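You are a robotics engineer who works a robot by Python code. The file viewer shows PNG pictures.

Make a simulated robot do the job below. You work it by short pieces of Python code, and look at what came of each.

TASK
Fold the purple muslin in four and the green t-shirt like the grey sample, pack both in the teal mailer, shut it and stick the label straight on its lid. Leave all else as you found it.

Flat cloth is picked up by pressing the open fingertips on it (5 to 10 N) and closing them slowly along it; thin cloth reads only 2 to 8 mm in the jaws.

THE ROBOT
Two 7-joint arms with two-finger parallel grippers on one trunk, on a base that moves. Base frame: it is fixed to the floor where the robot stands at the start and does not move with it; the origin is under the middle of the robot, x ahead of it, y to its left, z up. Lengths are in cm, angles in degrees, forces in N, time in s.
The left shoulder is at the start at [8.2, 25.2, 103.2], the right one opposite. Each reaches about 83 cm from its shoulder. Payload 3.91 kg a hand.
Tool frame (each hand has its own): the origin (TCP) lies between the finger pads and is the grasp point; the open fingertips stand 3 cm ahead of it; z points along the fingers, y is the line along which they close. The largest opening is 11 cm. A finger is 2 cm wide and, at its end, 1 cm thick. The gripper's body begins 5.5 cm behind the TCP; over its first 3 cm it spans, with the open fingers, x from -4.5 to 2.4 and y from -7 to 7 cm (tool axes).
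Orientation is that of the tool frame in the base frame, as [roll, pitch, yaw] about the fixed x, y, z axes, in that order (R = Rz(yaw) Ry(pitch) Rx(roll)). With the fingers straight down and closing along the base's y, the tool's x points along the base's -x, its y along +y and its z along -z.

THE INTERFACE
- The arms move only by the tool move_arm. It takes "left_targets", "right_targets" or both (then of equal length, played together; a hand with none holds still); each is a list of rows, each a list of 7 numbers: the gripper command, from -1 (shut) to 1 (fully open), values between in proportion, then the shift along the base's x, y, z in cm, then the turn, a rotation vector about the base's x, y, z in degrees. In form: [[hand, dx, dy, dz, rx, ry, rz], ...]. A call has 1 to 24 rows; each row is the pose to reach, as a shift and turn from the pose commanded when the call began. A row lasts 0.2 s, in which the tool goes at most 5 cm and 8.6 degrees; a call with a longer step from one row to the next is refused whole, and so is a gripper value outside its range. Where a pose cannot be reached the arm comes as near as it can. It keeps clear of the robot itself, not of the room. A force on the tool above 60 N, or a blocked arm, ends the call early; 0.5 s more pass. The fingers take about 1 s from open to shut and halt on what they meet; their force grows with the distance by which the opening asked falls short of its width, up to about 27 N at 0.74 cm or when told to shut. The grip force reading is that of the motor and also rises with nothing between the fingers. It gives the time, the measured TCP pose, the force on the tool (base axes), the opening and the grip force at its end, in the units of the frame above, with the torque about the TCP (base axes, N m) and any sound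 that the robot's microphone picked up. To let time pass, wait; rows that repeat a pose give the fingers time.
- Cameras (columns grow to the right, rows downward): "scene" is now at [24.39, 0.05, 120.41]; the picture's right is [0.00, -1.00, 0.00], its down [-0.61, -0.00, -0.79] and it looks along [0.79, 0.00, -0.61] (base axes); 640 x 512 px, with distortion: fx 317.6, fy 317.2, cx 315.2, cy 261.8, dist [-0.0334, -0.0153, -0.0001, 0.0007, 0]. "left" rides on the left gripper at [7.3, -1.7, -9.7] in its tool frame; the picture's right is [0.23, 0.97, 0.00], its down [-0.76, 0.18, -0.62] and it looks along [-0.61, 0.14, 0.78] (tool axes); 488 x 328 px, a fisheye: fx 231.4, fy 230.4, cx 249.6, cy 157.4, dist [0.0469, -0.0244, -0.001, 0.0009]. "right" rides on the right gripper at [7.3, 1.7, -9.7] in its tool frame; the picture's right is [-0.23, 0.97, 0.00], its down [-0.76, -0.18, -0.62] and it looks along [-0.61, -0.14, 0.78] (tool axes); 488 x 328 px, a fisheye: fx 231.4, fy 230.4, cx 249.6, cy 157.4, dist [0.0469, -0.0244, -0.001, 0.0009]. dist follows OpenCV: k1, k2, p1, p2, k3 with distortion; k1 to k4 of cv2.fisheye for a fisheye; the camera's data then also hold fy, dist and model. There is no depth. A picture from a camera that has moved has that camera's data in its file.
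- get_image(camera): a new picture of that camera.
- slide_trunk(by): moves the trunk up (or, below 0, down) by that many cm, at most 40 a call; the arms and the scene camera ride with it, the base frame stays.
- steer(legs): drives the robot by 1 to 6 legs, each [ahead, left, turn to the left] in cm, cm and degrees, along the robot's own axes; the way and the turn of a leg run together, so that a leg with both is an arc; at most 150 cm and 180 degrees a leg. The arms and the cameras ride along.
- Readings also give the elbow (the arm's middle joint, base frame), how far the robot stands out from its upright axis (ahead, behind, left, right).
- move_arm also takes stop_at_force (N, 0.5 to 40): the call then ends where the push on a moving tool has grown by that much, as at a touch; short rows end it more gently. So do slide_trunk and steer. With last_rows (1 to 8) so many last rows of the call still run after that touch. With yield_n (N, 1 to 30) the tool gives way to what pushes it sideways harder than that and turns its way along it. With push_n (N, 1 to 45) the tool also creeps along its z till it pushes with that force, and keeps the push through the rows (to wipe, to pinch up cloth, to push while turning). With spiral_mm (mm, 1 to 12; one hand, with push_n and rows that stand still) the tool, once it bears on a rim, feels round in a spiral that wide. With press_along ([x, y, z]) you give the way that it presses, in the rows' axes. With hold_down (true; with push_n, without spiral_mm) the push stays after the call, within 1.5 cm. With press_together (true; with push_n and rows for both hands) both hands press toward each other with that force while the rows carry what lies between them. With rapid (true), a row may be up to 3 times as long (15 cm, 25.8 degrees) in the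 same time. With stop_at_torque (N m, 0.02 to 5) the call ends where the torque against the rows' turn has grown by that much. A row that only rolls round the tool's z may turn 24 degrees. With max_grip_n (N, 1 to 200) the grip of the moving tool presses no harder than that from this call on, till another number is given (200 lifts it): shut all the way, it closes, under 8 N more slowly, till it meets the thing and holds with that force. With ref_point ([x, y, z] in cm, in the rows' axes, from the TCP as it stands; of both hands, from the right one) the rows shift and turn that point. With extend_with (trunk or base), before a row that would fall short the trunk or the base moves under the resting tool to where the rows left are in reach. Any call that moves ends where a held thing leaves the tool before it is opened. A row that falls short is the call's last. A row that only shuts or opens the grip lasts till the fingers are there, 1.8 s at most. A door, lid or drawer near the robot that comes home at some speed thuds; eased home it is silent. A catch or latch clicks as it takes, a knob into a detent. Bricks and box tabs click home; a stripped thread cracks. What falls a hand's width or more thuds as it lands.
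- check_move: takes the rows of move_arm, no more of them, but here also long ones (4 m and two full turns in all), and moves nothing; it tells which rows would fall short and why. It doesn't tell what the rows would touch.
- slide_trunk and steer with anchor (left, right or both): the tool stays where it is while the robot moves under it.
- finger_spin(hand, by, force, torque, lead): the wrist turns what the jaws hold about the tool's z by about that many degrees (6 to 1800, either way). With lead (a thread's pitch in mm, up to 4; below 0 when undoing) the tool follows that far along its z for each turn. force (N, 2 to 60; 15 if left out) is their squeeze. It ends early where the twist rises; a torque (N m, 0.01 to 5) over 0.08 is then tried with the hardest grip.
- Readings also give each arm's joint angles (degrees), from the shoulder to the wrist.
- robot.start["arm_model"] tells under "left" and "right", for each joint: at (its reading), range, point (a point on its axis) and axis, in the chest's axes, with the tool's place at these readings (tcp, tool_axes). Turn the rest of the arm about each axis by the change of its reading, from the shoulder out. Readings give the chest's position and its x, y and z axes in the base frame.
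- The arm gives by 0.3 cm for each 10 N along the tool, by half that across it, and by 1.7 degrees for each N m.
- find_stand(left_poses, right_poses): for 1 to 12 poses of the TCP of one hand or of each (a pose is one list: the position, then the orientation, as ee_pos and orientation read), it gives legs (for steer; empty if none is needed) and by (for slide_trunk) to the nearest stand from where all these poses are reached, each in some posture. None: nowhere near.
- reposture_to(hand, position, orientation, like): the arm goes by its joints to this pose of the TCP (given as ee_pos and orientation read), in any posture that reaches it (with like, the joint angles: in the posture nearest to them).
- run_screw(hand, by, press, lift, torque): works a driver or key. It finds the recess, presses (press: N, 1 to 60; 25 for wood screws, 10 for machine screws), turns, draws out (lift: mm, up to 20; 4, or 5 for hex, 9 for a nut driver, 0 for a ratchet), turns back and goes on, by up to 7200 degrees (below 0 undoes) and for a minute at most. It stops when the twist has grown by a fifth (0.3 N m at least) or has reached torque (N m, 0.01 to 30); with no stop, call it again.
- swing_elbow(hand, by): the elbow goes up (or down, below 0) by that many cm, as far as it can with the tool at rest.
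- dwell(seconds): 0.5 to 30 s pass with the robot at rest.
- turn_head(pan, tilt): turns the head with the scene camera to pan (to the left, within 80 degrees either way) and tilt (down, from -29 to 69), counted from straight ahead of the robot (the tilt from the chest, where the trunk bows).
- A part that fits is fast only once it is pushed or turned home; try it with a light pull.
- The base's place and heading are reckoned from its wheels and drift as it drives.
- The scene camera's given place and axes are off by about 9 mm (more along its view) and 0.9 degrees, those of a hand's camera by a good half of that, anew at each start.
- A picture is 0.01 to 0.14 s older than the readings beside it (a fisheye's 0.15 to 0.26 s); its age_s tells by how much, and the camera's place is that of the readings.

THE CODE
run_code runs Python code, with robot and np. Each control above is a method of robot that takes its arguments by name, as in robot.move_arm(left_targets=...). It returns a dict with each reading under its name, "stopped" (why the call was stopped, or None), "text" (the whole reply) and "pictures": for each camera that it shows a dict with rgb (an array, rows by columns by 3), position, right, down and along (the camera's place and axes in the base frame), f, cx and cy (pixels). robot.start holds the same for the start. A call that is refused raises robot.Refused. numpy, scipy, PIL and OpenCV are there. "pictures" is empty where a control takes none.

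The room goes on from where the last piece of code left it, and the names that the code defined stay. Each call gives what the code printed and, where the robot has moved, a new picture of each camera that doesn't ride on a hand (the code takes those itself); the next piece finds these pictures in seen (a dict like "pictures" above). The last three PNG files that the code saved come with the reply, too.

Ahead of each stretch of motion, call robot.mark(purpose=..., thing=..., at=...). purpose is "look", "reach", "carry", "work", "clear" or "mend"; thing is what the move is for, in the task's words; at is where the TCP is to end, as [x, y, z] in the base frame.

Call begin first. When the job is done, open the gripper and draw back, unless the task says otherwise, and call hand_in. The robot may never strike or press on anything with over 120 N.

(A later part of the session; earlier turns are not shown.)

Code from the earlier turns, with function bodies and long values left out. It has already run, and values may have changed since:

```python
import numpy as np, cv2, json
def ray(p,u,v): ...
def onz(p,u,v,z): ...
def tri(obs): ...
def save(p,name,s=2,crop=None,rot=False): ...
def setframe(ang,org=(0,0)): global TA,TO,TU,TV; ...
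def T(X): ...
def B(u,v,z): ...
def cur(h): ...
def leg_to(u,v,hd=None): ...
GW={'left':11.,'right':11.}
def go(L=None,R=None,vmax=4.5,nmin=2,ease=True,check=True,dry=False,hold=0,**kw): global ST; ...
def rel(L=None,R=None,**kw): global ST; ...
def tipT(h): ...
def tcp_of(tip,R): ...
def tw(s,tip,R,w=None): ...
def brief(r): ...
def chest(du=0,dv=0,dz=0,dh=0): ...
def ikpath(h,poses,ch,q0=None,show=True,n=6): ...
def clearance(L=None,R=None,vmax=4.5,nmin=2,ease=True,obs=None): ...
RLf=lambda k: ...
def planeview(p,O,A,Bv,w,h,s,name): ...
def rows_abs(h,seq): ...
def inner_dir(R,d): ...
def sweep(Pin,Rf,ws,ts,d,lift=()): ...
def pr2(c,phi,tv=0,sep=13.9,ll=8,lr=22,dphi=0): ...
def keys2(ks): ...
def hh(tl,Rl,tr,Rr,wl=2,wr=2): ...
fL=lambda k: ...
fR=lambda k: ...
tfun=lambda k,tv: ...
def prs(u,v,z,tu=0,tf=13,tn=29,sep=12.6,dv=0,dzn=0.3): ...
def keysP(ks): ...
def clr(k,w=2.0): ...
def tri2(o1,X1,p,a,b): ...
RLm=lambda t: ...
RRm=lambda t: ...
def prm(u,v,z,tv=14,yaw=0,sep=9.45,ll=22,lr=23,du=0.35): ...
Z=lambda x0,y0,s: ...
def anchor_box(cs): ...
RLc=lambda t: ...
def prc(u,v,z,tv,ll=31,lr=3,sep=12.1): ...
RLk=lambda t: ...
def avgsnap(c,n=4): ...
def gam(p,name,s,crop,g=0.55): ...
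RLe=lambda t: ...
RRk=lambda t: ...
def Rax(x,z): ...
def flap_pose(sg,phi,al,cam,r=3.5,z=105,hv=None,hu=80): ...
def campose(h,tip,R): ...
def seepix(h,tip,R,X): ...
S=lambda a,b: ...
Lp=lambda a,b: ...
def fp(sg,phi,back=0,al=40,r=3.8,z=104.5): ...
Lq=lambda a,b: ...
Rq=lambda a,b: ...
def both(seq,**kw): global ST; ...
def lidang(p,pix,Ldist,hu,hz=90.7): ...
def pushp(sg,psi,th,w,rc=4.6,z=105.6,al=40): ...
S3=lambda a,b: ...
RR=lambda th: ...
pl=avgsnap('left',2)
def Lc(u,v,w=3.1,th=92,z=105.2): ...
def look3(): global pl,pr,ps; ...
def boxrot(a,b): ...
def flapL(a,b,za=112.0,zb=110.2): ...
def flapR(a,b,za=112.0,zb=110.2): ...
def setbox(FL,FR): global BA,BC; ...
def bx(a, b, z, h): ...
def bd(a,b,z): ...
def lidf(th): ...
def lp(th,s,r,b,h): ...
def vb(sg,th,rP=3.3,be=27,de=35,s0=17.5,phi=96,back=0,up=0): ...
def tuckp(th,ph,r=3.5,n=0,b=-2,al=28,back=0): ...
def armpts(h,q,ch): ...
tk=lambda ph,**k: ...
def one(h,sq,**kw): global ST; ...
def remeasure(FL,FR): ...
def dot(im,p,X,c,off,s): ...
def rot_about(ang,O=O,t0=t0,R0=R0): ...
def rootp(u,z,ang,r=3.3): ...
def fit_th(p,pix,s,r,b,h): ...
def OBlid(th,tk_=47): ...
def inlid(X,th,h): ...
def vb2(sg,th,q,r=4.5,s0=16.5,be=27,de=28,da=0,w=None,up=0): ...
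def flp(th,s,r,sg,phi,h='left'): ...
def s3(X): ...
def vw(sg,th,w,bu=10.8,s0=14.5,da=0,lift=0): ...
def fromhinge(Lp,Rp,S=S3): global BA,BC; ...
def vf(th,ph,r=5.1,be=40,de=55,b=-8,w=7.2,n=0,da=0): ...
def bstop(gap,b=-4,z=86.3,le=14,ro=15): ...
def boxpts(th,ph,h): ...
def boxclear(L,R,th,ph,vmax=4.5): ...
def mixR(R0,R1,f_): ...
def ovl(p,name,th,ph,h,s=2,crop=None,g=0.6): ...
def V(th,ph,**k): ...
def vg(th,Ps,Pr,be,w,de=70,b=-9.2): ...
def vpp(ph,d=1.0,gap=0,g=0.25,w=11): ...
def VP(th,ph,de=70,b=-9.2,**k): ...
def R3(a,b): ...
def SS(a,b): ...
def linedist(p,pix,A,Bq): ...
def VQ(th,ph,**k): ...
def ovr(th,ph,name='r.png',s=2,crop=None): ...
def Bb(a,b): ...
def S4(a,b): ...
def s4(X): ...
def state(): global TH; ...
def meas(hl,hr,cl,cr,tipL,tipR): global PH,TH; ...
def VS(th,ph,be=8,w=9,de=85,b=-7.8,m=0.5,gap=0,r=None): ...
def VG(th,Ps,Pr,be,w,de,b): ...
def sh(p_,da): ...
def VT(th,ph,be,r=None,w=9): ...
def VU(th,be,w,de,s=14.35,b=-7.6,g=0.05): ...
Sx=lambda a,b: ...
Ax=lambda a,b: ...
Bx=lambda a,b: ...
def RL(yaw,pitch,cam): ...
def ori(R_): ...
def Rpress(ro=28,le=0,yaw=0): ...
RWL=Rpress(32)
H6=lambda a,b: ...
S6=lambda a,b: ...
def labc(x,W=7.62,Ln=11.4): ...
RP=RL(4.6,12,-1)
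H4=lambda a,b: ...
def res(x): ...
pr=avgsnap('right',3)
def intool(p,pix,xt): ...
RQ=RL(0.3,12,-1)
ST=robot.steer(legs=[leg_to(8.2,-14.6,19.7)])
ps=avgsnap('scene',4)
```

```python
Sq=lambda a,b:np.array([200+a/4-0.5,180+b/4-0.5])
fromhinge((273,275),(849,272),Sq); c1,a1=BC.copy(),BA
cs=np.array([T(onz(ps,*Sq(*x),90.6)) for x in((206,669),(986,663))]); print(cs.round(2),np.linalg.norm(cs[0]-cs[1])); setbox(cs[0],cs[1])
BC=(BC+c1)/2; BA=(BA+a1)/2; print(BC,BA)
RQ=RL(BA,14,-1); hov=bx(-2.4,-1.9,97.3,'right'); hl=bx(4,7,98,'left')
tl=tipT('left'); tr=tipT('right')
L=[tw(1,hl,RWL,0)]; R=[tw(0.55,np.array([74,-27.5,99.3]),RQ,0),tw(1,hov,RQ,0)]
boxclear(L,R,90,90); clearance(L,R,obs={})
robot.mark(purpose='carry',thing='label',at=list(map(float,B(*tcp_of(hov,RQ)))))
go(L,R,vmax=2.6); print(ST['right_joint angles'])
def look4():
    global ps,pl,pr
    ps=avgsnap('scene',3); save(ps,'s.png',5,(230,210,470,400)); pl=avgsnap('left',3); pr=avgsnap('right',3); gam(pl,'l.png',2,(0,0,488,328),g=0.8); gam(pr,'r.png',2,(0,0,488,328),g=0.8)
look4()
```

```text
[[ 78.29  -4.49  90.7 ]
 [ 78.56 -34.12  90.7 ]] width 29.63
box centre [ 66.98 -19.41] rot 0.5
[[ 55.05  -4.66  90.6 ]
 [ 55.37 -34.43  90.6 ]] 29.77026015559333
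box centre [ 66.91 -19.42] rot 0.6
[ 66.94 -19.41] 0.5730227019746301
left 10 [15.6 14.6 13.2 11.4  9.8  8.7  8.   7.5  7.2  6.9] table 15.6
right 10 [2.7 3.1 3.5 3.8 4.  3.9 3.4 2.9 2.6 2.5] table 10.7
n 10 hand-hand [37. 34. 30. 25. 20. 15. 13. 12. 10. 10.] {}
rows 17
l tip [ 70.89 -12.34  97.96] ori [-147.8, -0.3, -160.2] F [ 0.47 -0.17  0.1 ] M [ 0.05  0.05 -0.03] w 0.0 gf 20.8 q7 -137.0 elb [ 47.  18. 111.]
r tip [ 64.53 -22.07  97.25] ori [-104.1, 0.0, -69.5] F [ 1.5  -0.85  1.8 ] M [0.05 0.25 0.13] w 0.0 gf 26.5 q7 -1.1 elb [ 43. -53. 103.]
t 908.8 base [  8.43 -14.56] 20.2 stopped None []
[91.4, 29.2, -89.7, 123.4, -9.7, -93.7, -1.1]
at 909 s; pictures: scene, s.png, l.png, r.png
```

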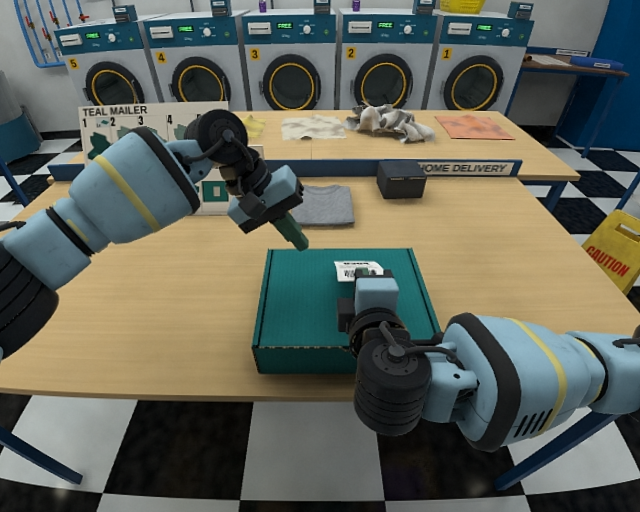

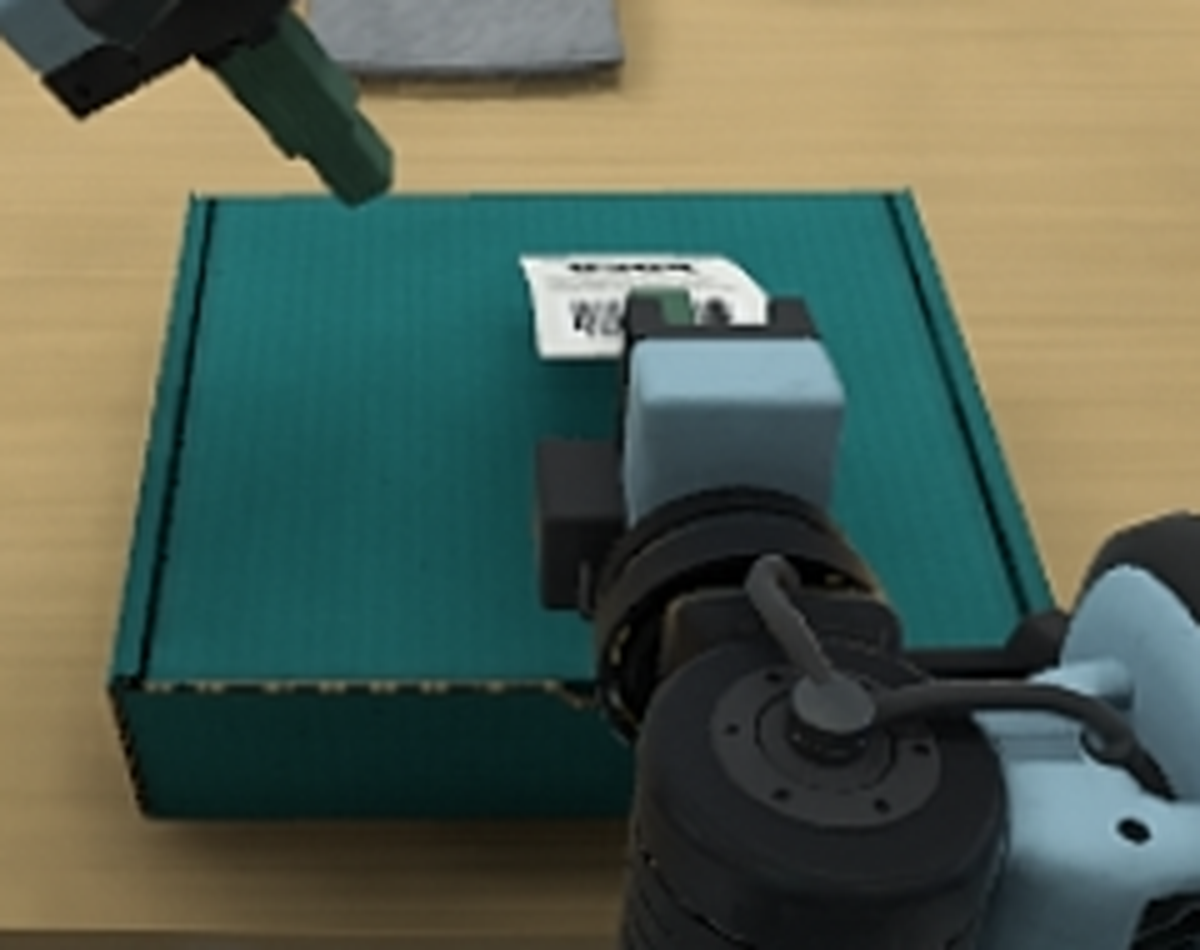

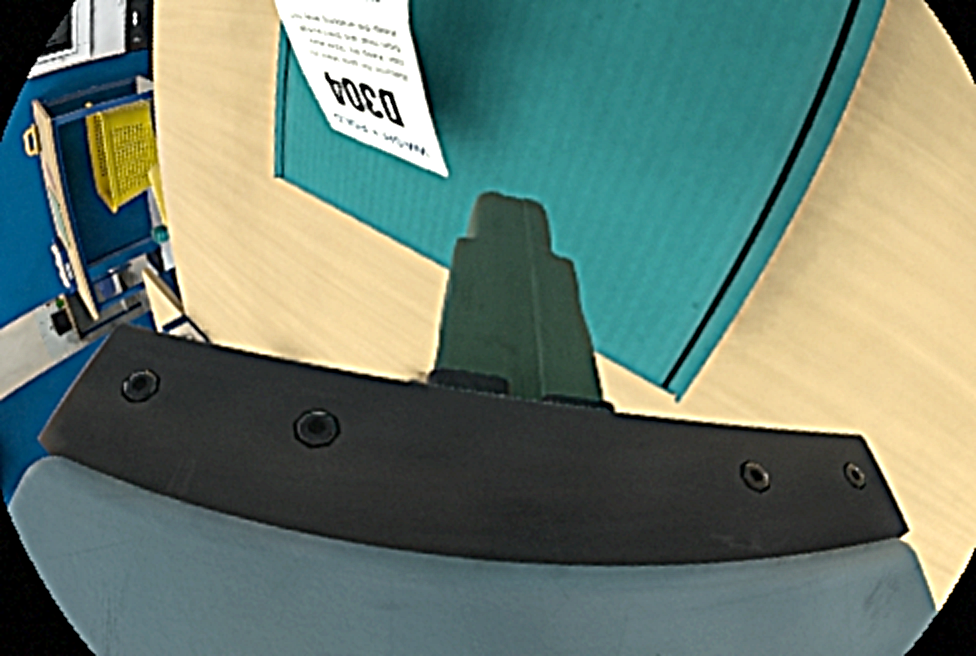

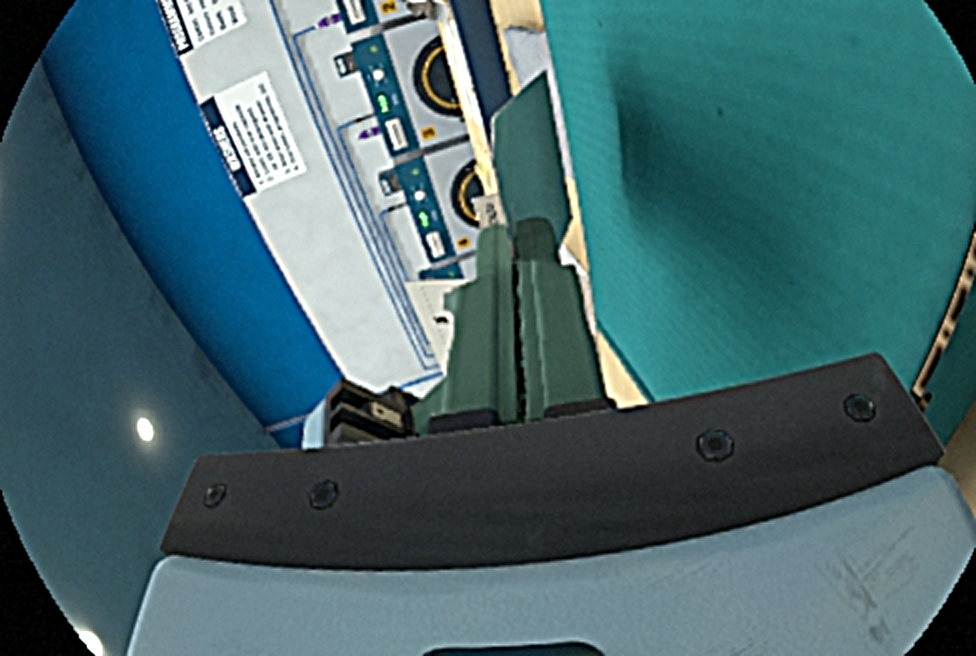

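```python
S5=lambda a,b:np.array([230+a/5-0.5,210+b/5-0.5]); P2=lambda a,b:np.array([a/2-0.5,b/2-0.5])
def inbox(X,h='left'): d=np.array(X)-bx(0,0,0,h); return np.array([d@bd(1,0,0),d@bd(0,1,0),X[2]]).round(2)
for nm,s_,l_,r_ in(('BL',(518,254),(447,177),(571,218)),('BR',(724,256),(335,131),(547,70))):
    X,e=tri([(ps,*S5(*s_)),(pl,*P2(*l_))]); X2,e2=tri([(pr,*P2(*r_)),(pl,*P2(*l_))]); print(nm,inbox(T(X)),e,inbox(T(X2)),e2)
for z in (92.5,92.9):
    a,b=[inbox(T(onz(pl,*P2(*x),z))) for x in((447,177),(335,131))]; print('left cam',z,a,b,np.linalg.norm(a-b).round(2),np.degrees(np.arctan2(b[0]-a[0],a[1]-b[1])).round(1))
    a,b=[inbox(T(onz(ps,*S5(*x),z))) for x in((518,254),(724,256))]; print('scene',z,a,b,np.linalg.norm(a-b).round(2),np.degrees(np.arctan2(b[0]-a[0],a[1]-b[1])).round(1))
a,b=[inbox(T(onz(pl,*P2(*x),90.7))) for x in((679,402),(275,178))]; print('box far edge, left cam',a,b,np.degrees(np.arctan2(b[0]-a[0],a[1]-b[1])).round(1))
print('FL scene',inbox(T(onz(ps,*S5(540,360),97.75))))
print([intool(pr,P2(*p_),x_).round(2) for p_,x_ in(((547,70),3.81),((571,218),-3.81))])
print('wall front top in right cam',[inbox(T(onz(pr,*P2(*p_),90.6)),'right') for p_ in((975,250),(920,390))])
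```

```text
BL [ 5.7   1.56 92.68] [0.2, 0.2] [ 5.84  1.41 92.86] [0.07, 0.07]
BR [ 5.85 -6.2  92.43] [0.23, 0.23] [ 5.95 -6.22 92.7 ] [0.03, 0.03]
left cam 92.5 [ 5.95  1.24 92.5 ] [ 6.03 -6.41 92.5 ] 7.65 0.6
scene 92.5 [ 5.64  1.67 92.5 ] [ 5.46 -6.05 92.5 ] 7.72 -1.3
left cam 92.9 [ 5.76  1.51 92.9 ] [ 5.83 -5.95 92.9 ] 7.46 0.5
scene 92.9 [ 5.2  1.7 92.9] [ 5.02 -5.94 92.9 ] 7.64 -1.3
box far edge, left cam [12.02 14.98 90.7 ] [ 12.14 -14.77  90.7 ] 0.2
FL scene [-4.96  1.62 97.75]
[array([ 3.81,  2.28, 11.21]), array([-3.81,  2.17, 11.84])]
wall front top in right cam [array([-11.62,  -4.81,  90.6 ]), array([-11.72,  -1.14,  90.6 ])]
at 909 s; pictures: none, as the robot has not moved
```

```python
robot.mark(purpose='carry',thing='label',at=list(map(float,B(*tcp_of(bx(-3.6,-1.5,92.05,'right'),RQ)))))
rr=[(-2.4,-1.65,96.7),(-2.4,-1.5,96.0),(-2.42,-1.5,95.35),(-2.75,-1.5,94.6),(-3.05,-1.5,93.9),(-3.3,-1.5,93.2),(-3.48,-1.5,92.6),(-3.58,-1.5,92.2),(-3.6,-1.5,92.05)]
ll=[(4,6.6,97.8),(4,5.6,97.6),(4,4.2,97.3),(4,2.6,96.9),(4,0.9,96.3),(4,-0.6,95.5),(4,-1.7,94.6),(4,-2.3,93.8),(4,-2.5,93.4)]
seq=[[(bx(*l_,'left'),RWL,0),(bx(*r_,'right'),RQ,0)] for l_,r_ in zip(ll,rr)]
both(seq,stop_at_force=8); look4()
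```

```text
l tip [ 71.   -21.91  93.38] ori [-148.3, 0.2, -160.6] F [ 0.4  -0.36  0.1 ] M [ 0.06  0.05 -0.04] w 0.0 gf 21.6 q7 -137.6 elb [ 47.   9. 110.]
r tip [ 63.45 -21.67  92.01] ori [-104.2, -0.1, -70.0] F [ 1.65 -1.02  2.  ] M [0.05 0.29 0.16] w 0.0 gf 26.4 q7 3.0 elb [ 42. -53. 100.]
t 913.7 base [  8.43 -14.55] 20.2 stopped None []
at 914 s; pictures: scene, s.png, l.png, r.png
```

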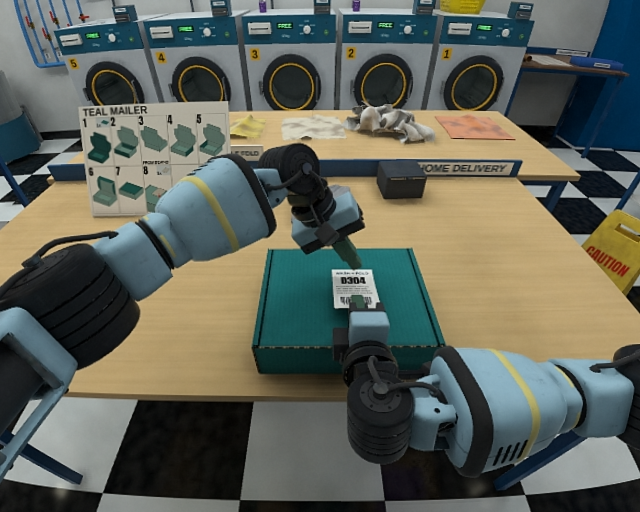

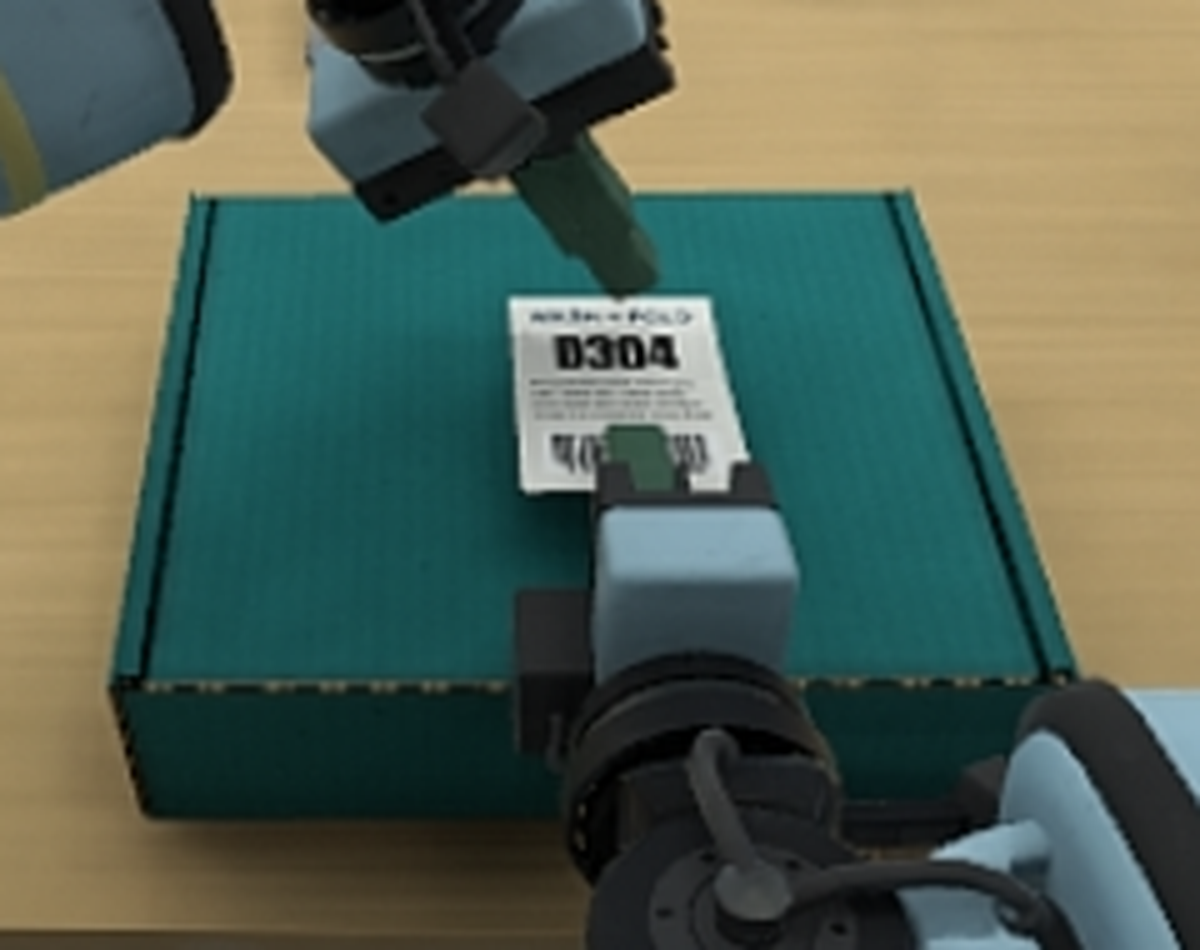

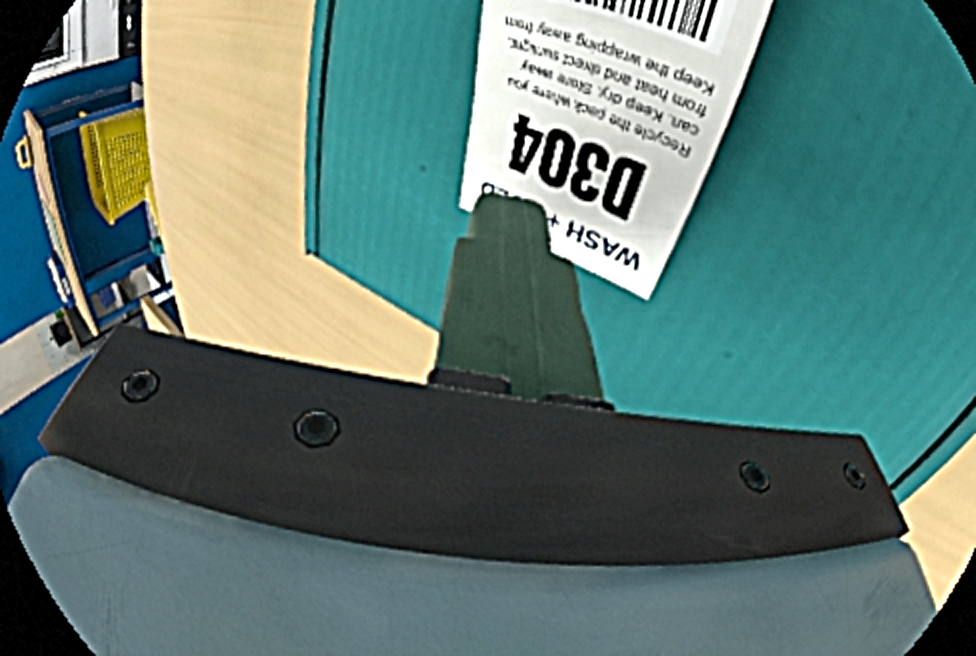

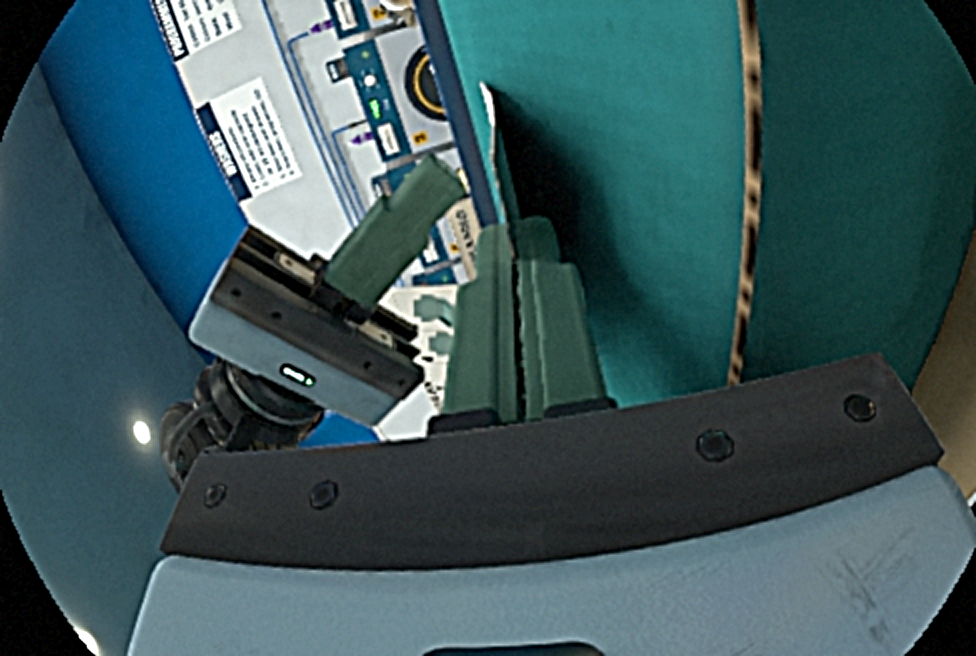

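```python
a,b=[inbox(T(onz(ps,*S5(*x),90.75))) for x in((508,297),(711,297))]; print('scene',a,b,np.degrees(np.arctan2(b[0]-a[0],a[1]-b[1])).round(1),inbox(T(onz(ps,*S5(521,492),92.55))))
a,b=[inbox(T(onz(pl,*P2(*x),90.75))) for x in((648,300),(459,208))]; print('left',a,b,np.degrees(np.arctan2(b[0]-a[0],a[1]-b[1])).round(1))
a,b=[inbox(T(onz(pl,*P2(*x),90.7))) for x in((897,508),(306,254))]; print('box far edge, left cam',a,b,np.degrees(np.arctan2(b[0]-a[0],a[1]-b[1])).round(1))
robot.mark(purpose='work',thing='label',at=list(map(float,B(*tcp_of(bx(4.3,-2.5,91.0,'left'),RWL)))))
rel(L=[(0,0.15,0,-0.5),(0,0.3,0,-1.0),(0,0.3,0,-1.5),(0,0.3,0,-1.8)]+[(0,0.3,0,-1.8-0.12*i) for i in range(1,11)],stop_at_force=7); look4()
```

```text
scene [ 5.15  2.02 90.75] [ 5.08 -5.71 90.75] -0.5 [-5.83  2.07 92.55]
left [ 5.51  1.98 90.75] [ 5.55 -5.64 90.75] 0.3
box far edge, left cam [ 7.96 14.83 90.7 ] [ 12.03 -14.76  90.7 ] 7.8
l tip [ 71.25 -21.88  91.29] ori [-148.3, 0.2, -160.6] F [ 0.5  -0.39  1.4 ] M [ 0.06  0.05 -0.04] w 0.0 gf 20.6 q7 -139.6 elb [ 47.   9. 109.]
r tip [ 63.49 -21.67  91.99] ori [-104.2, -0.1, -70.0] F [ 2.28 -1.35  2.  ] M [0.03 0.31 0.16] w 0.0 gf 26.6 q7 2.9 elb [ 42. -53. 100.]
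t 916.5 base [  8.43 -14.56] 20.2 stopped stopped in row 11 (left hand): the force on the tool changed by as much as was asked; the commanded pose now lies on the row's line, as far along as the tool got ["stopped in row 11 (left hand): the force on the tool changed by as much as was asked; the commanded pose now lies on the row's line, as far along as the tool got"]
at 917 s; pictures: scene, s.png, l.png, r.png
```

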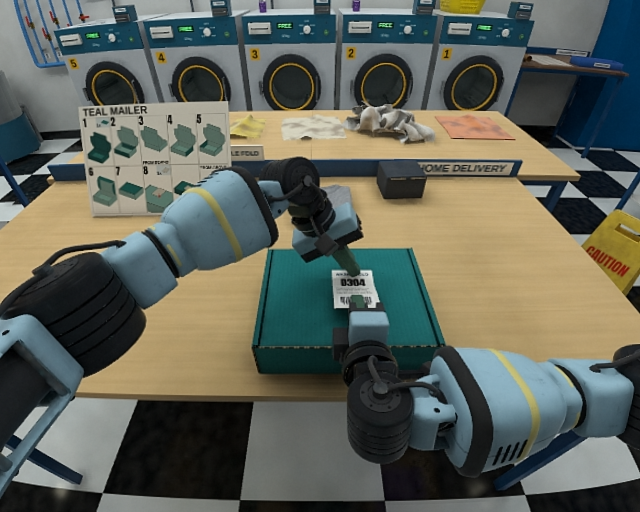

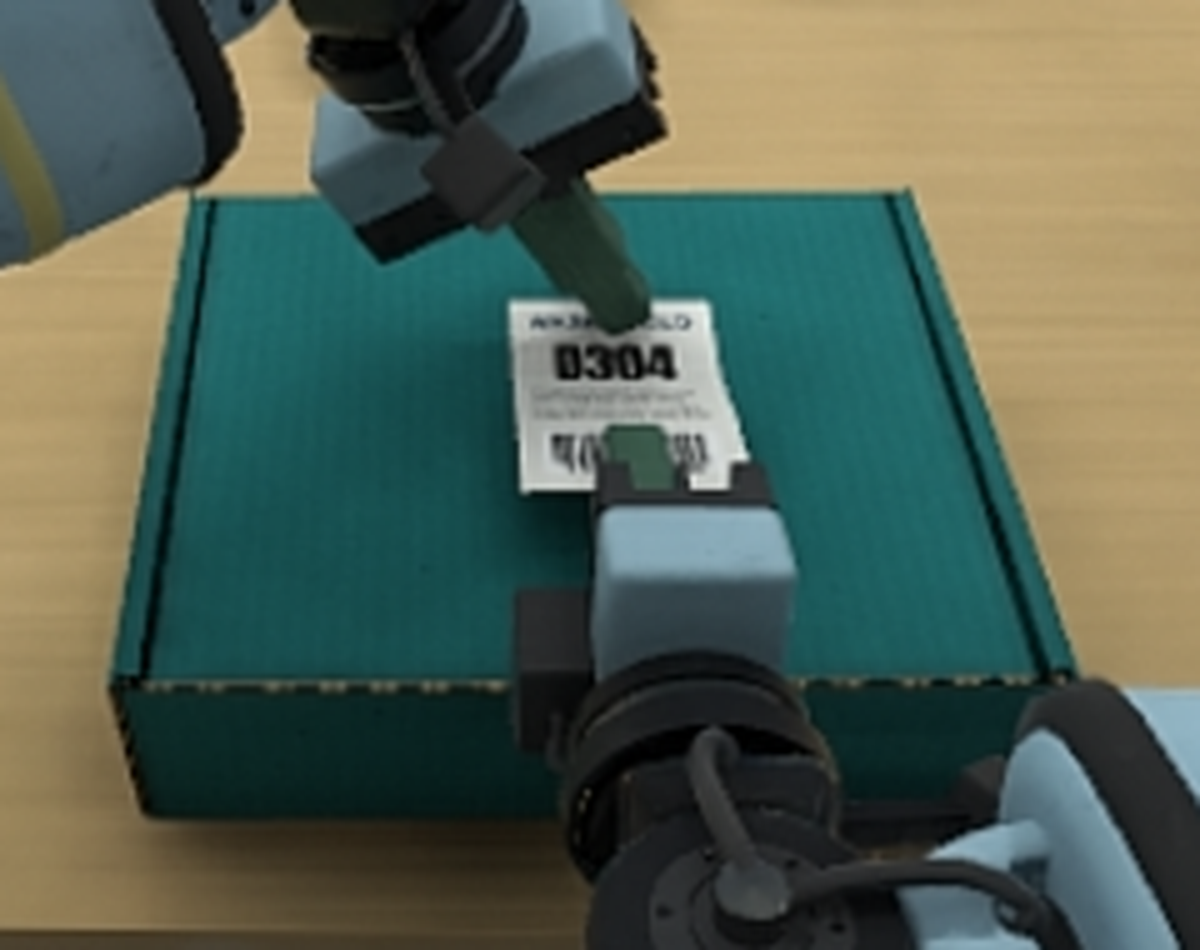

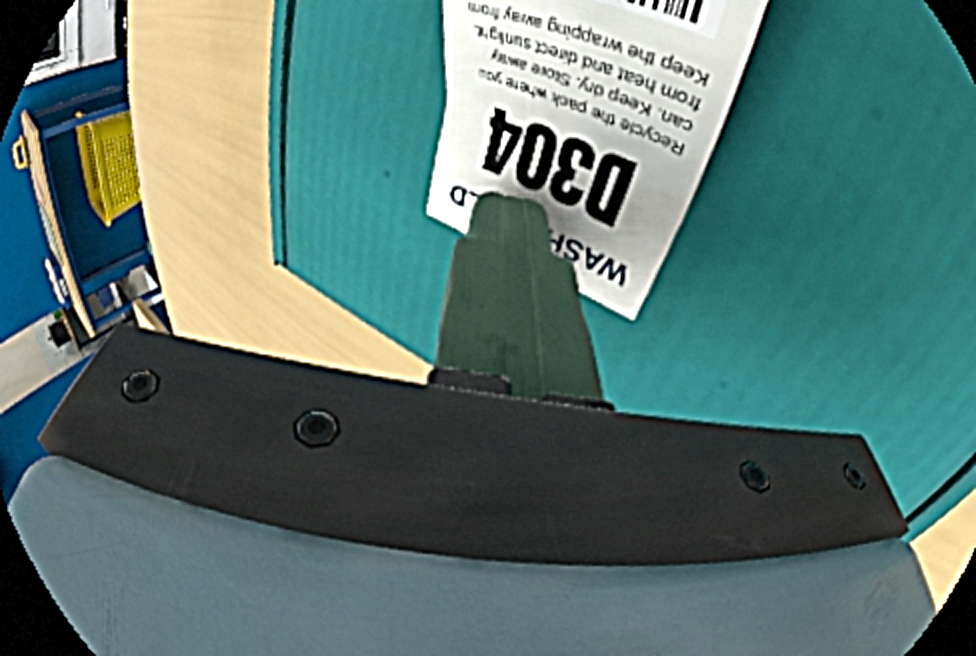

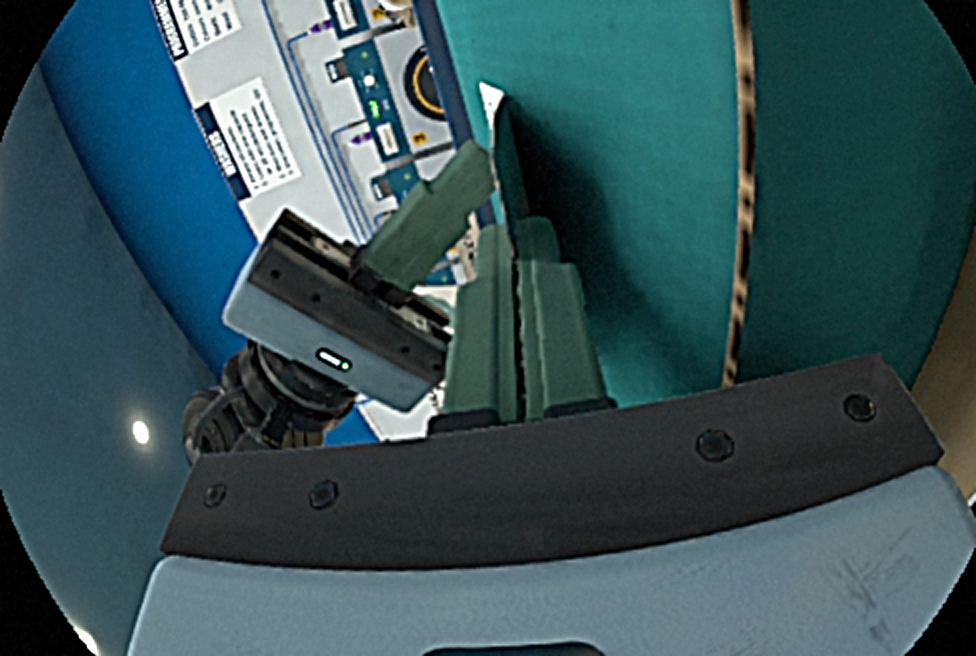

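```python
robot.mark(purpose='clear',thing='label',at=list(map(float,cur('right')[0]-4*TU)))
rel(L=[(0,0,0,-0.06),(0,0,0,-0.1)]+[(0,0,0,-0.1)]*5,R=[(1.2,0,0,0.25),(1.2,0,0,0.5),(1.2,-0.4,0,0.55),(1.2,-1.3,0,0.6),(1.2,-2.4,0,0.6),(1.2,-3.4,0,0.6),(1.2,-4.0,0,0.6)]); look4()
```

```text
l tip [ 71.28 -21.88  91.26] ori [-148.2, 0.2, -160.6] F [ 0.63 -0.33  3.4 ] M [ 0.07  0.08 -0.06] w 0.0 gf 21.5 q7 -139.8 elb [ 47.   9. 109.]
r tip [ 59.48 -21.68  92.6 ] ori [-104.2, -0.1, -69.9] F [ 1.53 -1.08  1.8 ] M [0.05 0.26 0.15] w 1.22 gf 0.1 q7 1.3 elb [ 41. -53.  99.]
t 918.2 base [  8.43 -14.55] 20.2 stopped None []
at 918 s; pictures: scene, s.png, l.png, r.png
```

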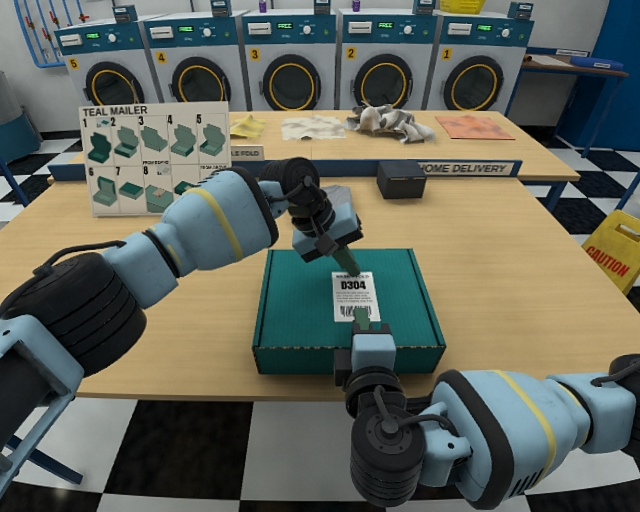

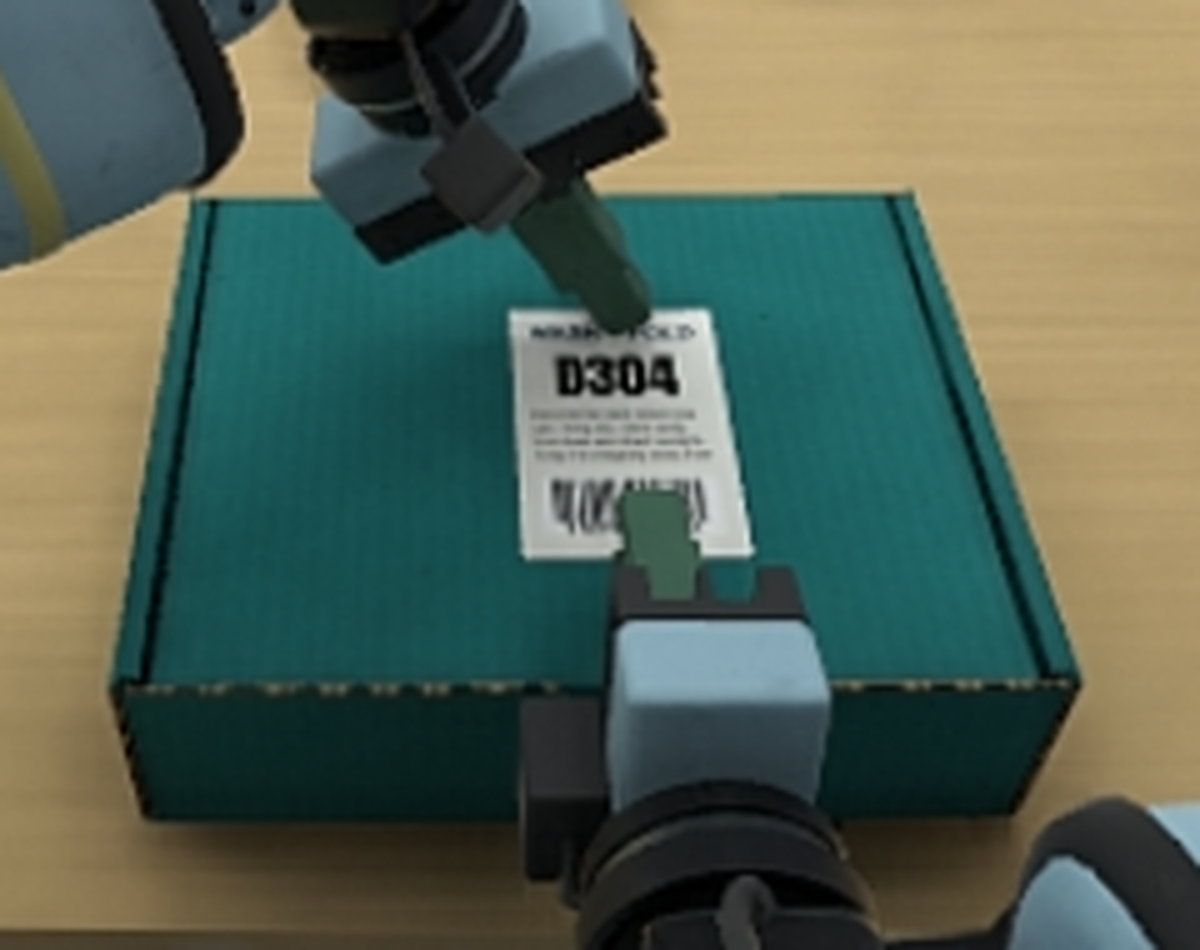

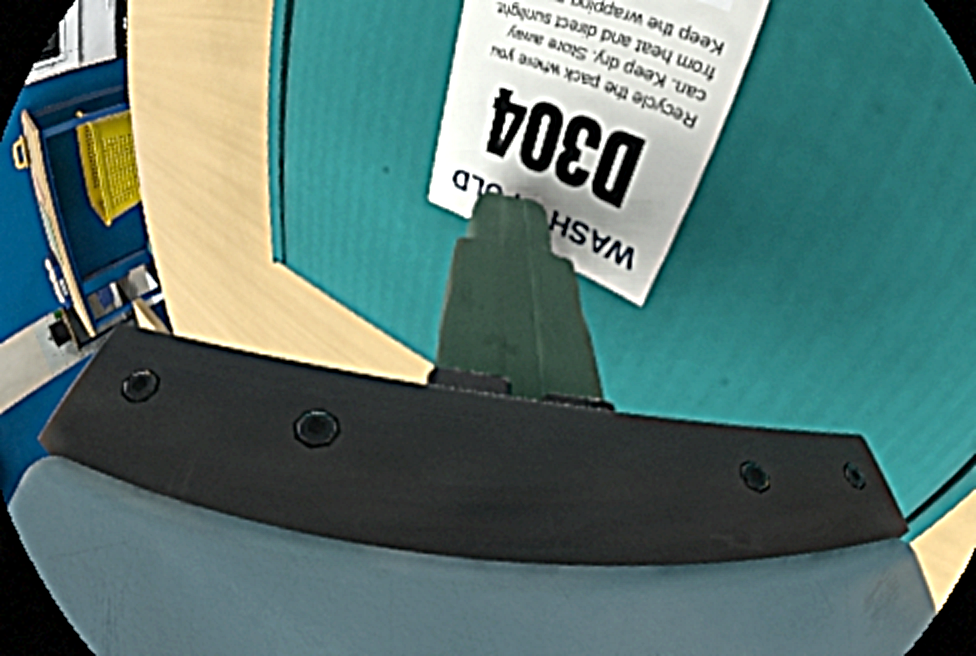

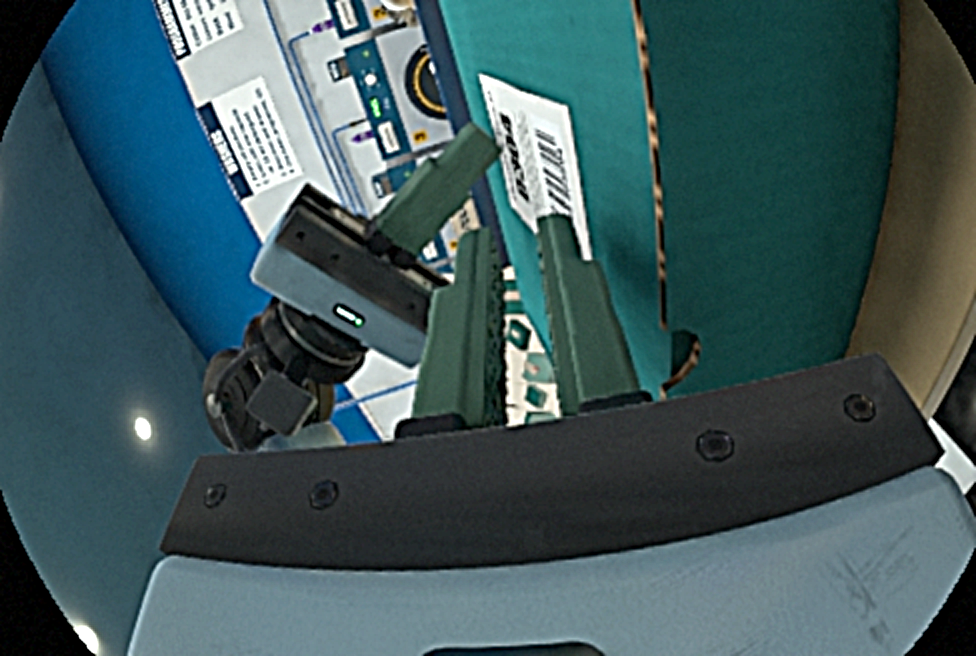

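```python
fromhinge((192,193),(913,190),S5); c1,a1=BC.copy(),BA
cs=np.array([T(onz(ps,*S5(*x),90.6)) for x in((107,687),(1083,682))]); setbox(cs[0],cs[1]); BC=(BC+c1)/2; BA=(BA+a1)/2
def labpos(BL,BR,FL,FR,S=S5,z=(90.72,90.55)):
    c=[inbox(T(onz(ps,*S(*x),zz))) for x,zz in((BL,z[0]),(BR,z[0]),(FL,z[1]),(FR,z[1]))]; print(c)
    d=c[0]+c[1]-c[2]-c[3]; w=c[0]+c[2]-c[1]-c[3]
    print('centre',np.mean(c,0).round(2),'yaw by long edges',np.degrees(np.arctan2(d[1],d[0])).round(1),'by short',np.degrees(np.arctan2(-w[0],w[1])).round(1),'size',(np.linalg.norm(d)/2).round(2),(np.linalg.norm(w)/2).round(2))
labpos((508,310),(711,308),(523,559),(754,556))
print('lid corners',[inbox(T(onz(ps,*S5(*x),zz))) for x,zz in(((218,200),90.75),((885,197),90.75),((152,683),90.4),((1040,679),90.4))])
a,b=[inbox(T(onz(pl,*P2(*x),90.72))) for x in((642,306),(428,200))]; print('left',a,b,inbox(T(onz(pl,*P2(273,263),90.7))))
```

```text
[[ 78.28  -4.53  90.7 ]
 [ 78.5  -34.18  90.7 ]] width 29.66
box centre [ 66.94 -19.44] rot 0.4
box centre [ 66.8  -19.44] rot 0.5
[array([ 4.52,  2.08, 90.72]), array([ 4.58, -5.6 , 90.72]), array([-6.96,  2.  , 90.55]), array([-6.88, -5.54, 90.55])]
centre [-1.18 -1.76 90.64] yaw by long edges 0.0 by short 0.5 size 11.47 7.61
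lid corners [array([11.01, 13.7 , 90.75]), array([ 11.01, -13.56,  90.75]), array([-11.5 ,  13.56,  90.4 ]), array([-11.51, -13.68,  90.4 ])]
left [ 4.97  2.06 90.72] [ 4.98 -5.54 90.72] [ 12.15 -14.84  90.7 ]
at 918 s; pictures: none, as the robot has not moved
```

```python
RS=RL(BA+18,22,-1); tr=tipT('right')
rr=[(bx(-9,-1.6,92.8,'right'),mixR(RQ,RS,0.15),0.9),(bx(-11,-1.7,93.0,'right'),mixR(RQ,RS,0.35),0.6),(bx(-12.8,-1.8,92.6,'right'),mixR(RQ,RS,0.55),0.3),(bx(-13.6,-1.9,91.3,'right'),mixR(RQ,RS,0.75),0),(bx(-13.6,-1.9,89.8,'right'),mixR(RQ,RS,0.92),0),(bx(-13.2,-1.9,88.7,'right'),RS,0),(bx(-12.9,-1.9,88.4,'right'),RS,0)]
rrows=rows_abs('right',rr); lrows=[[-1.0,*map(float,f_*0.95*TU+[0,0,-0.01*f_]),0.,0.,0.] for f_ in (0.1,0.27,0.45,0.63,0.8,0.93,1.0)]
t=robot.check_move(left_targets=lrows,right_targets=rrows)['text']; print(t)
if 'every' in t:
    robot.mark(purpose='work',thing='label',at=list(map(float,cur('left')[0]+0.95*TU)))
    ST=robot.move_arm(left_targets=lrows,right_targets=rrows); GW['right']=0; brief(ST); look4()
```

```text
every row is in reach
l tip [ 72.17 -21.86  91.23] ori [-148.3, 0.1, -160.6] F [-1.41  0.5   4.4 ] M [ 0.05  0.12 -0.06] w 0.0 gf 20.9 q7 -142.9 elb [ 47.   8. 109.]
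r tip [ 53.95 -22.11  88.39] ori [-111.8, -0.1, -52.0] F [ 1.41 -0.82  1.6 ] M [-0.    0.23  0.18] w 0.0 gf 20.2 q7 1.2 elb [ 38. -59. 101.]
t 920.1 base [  8.43 -14.55] 20.2 stopped None []
at 920 s; pictures: scene, s.png, l.png, r.png
```

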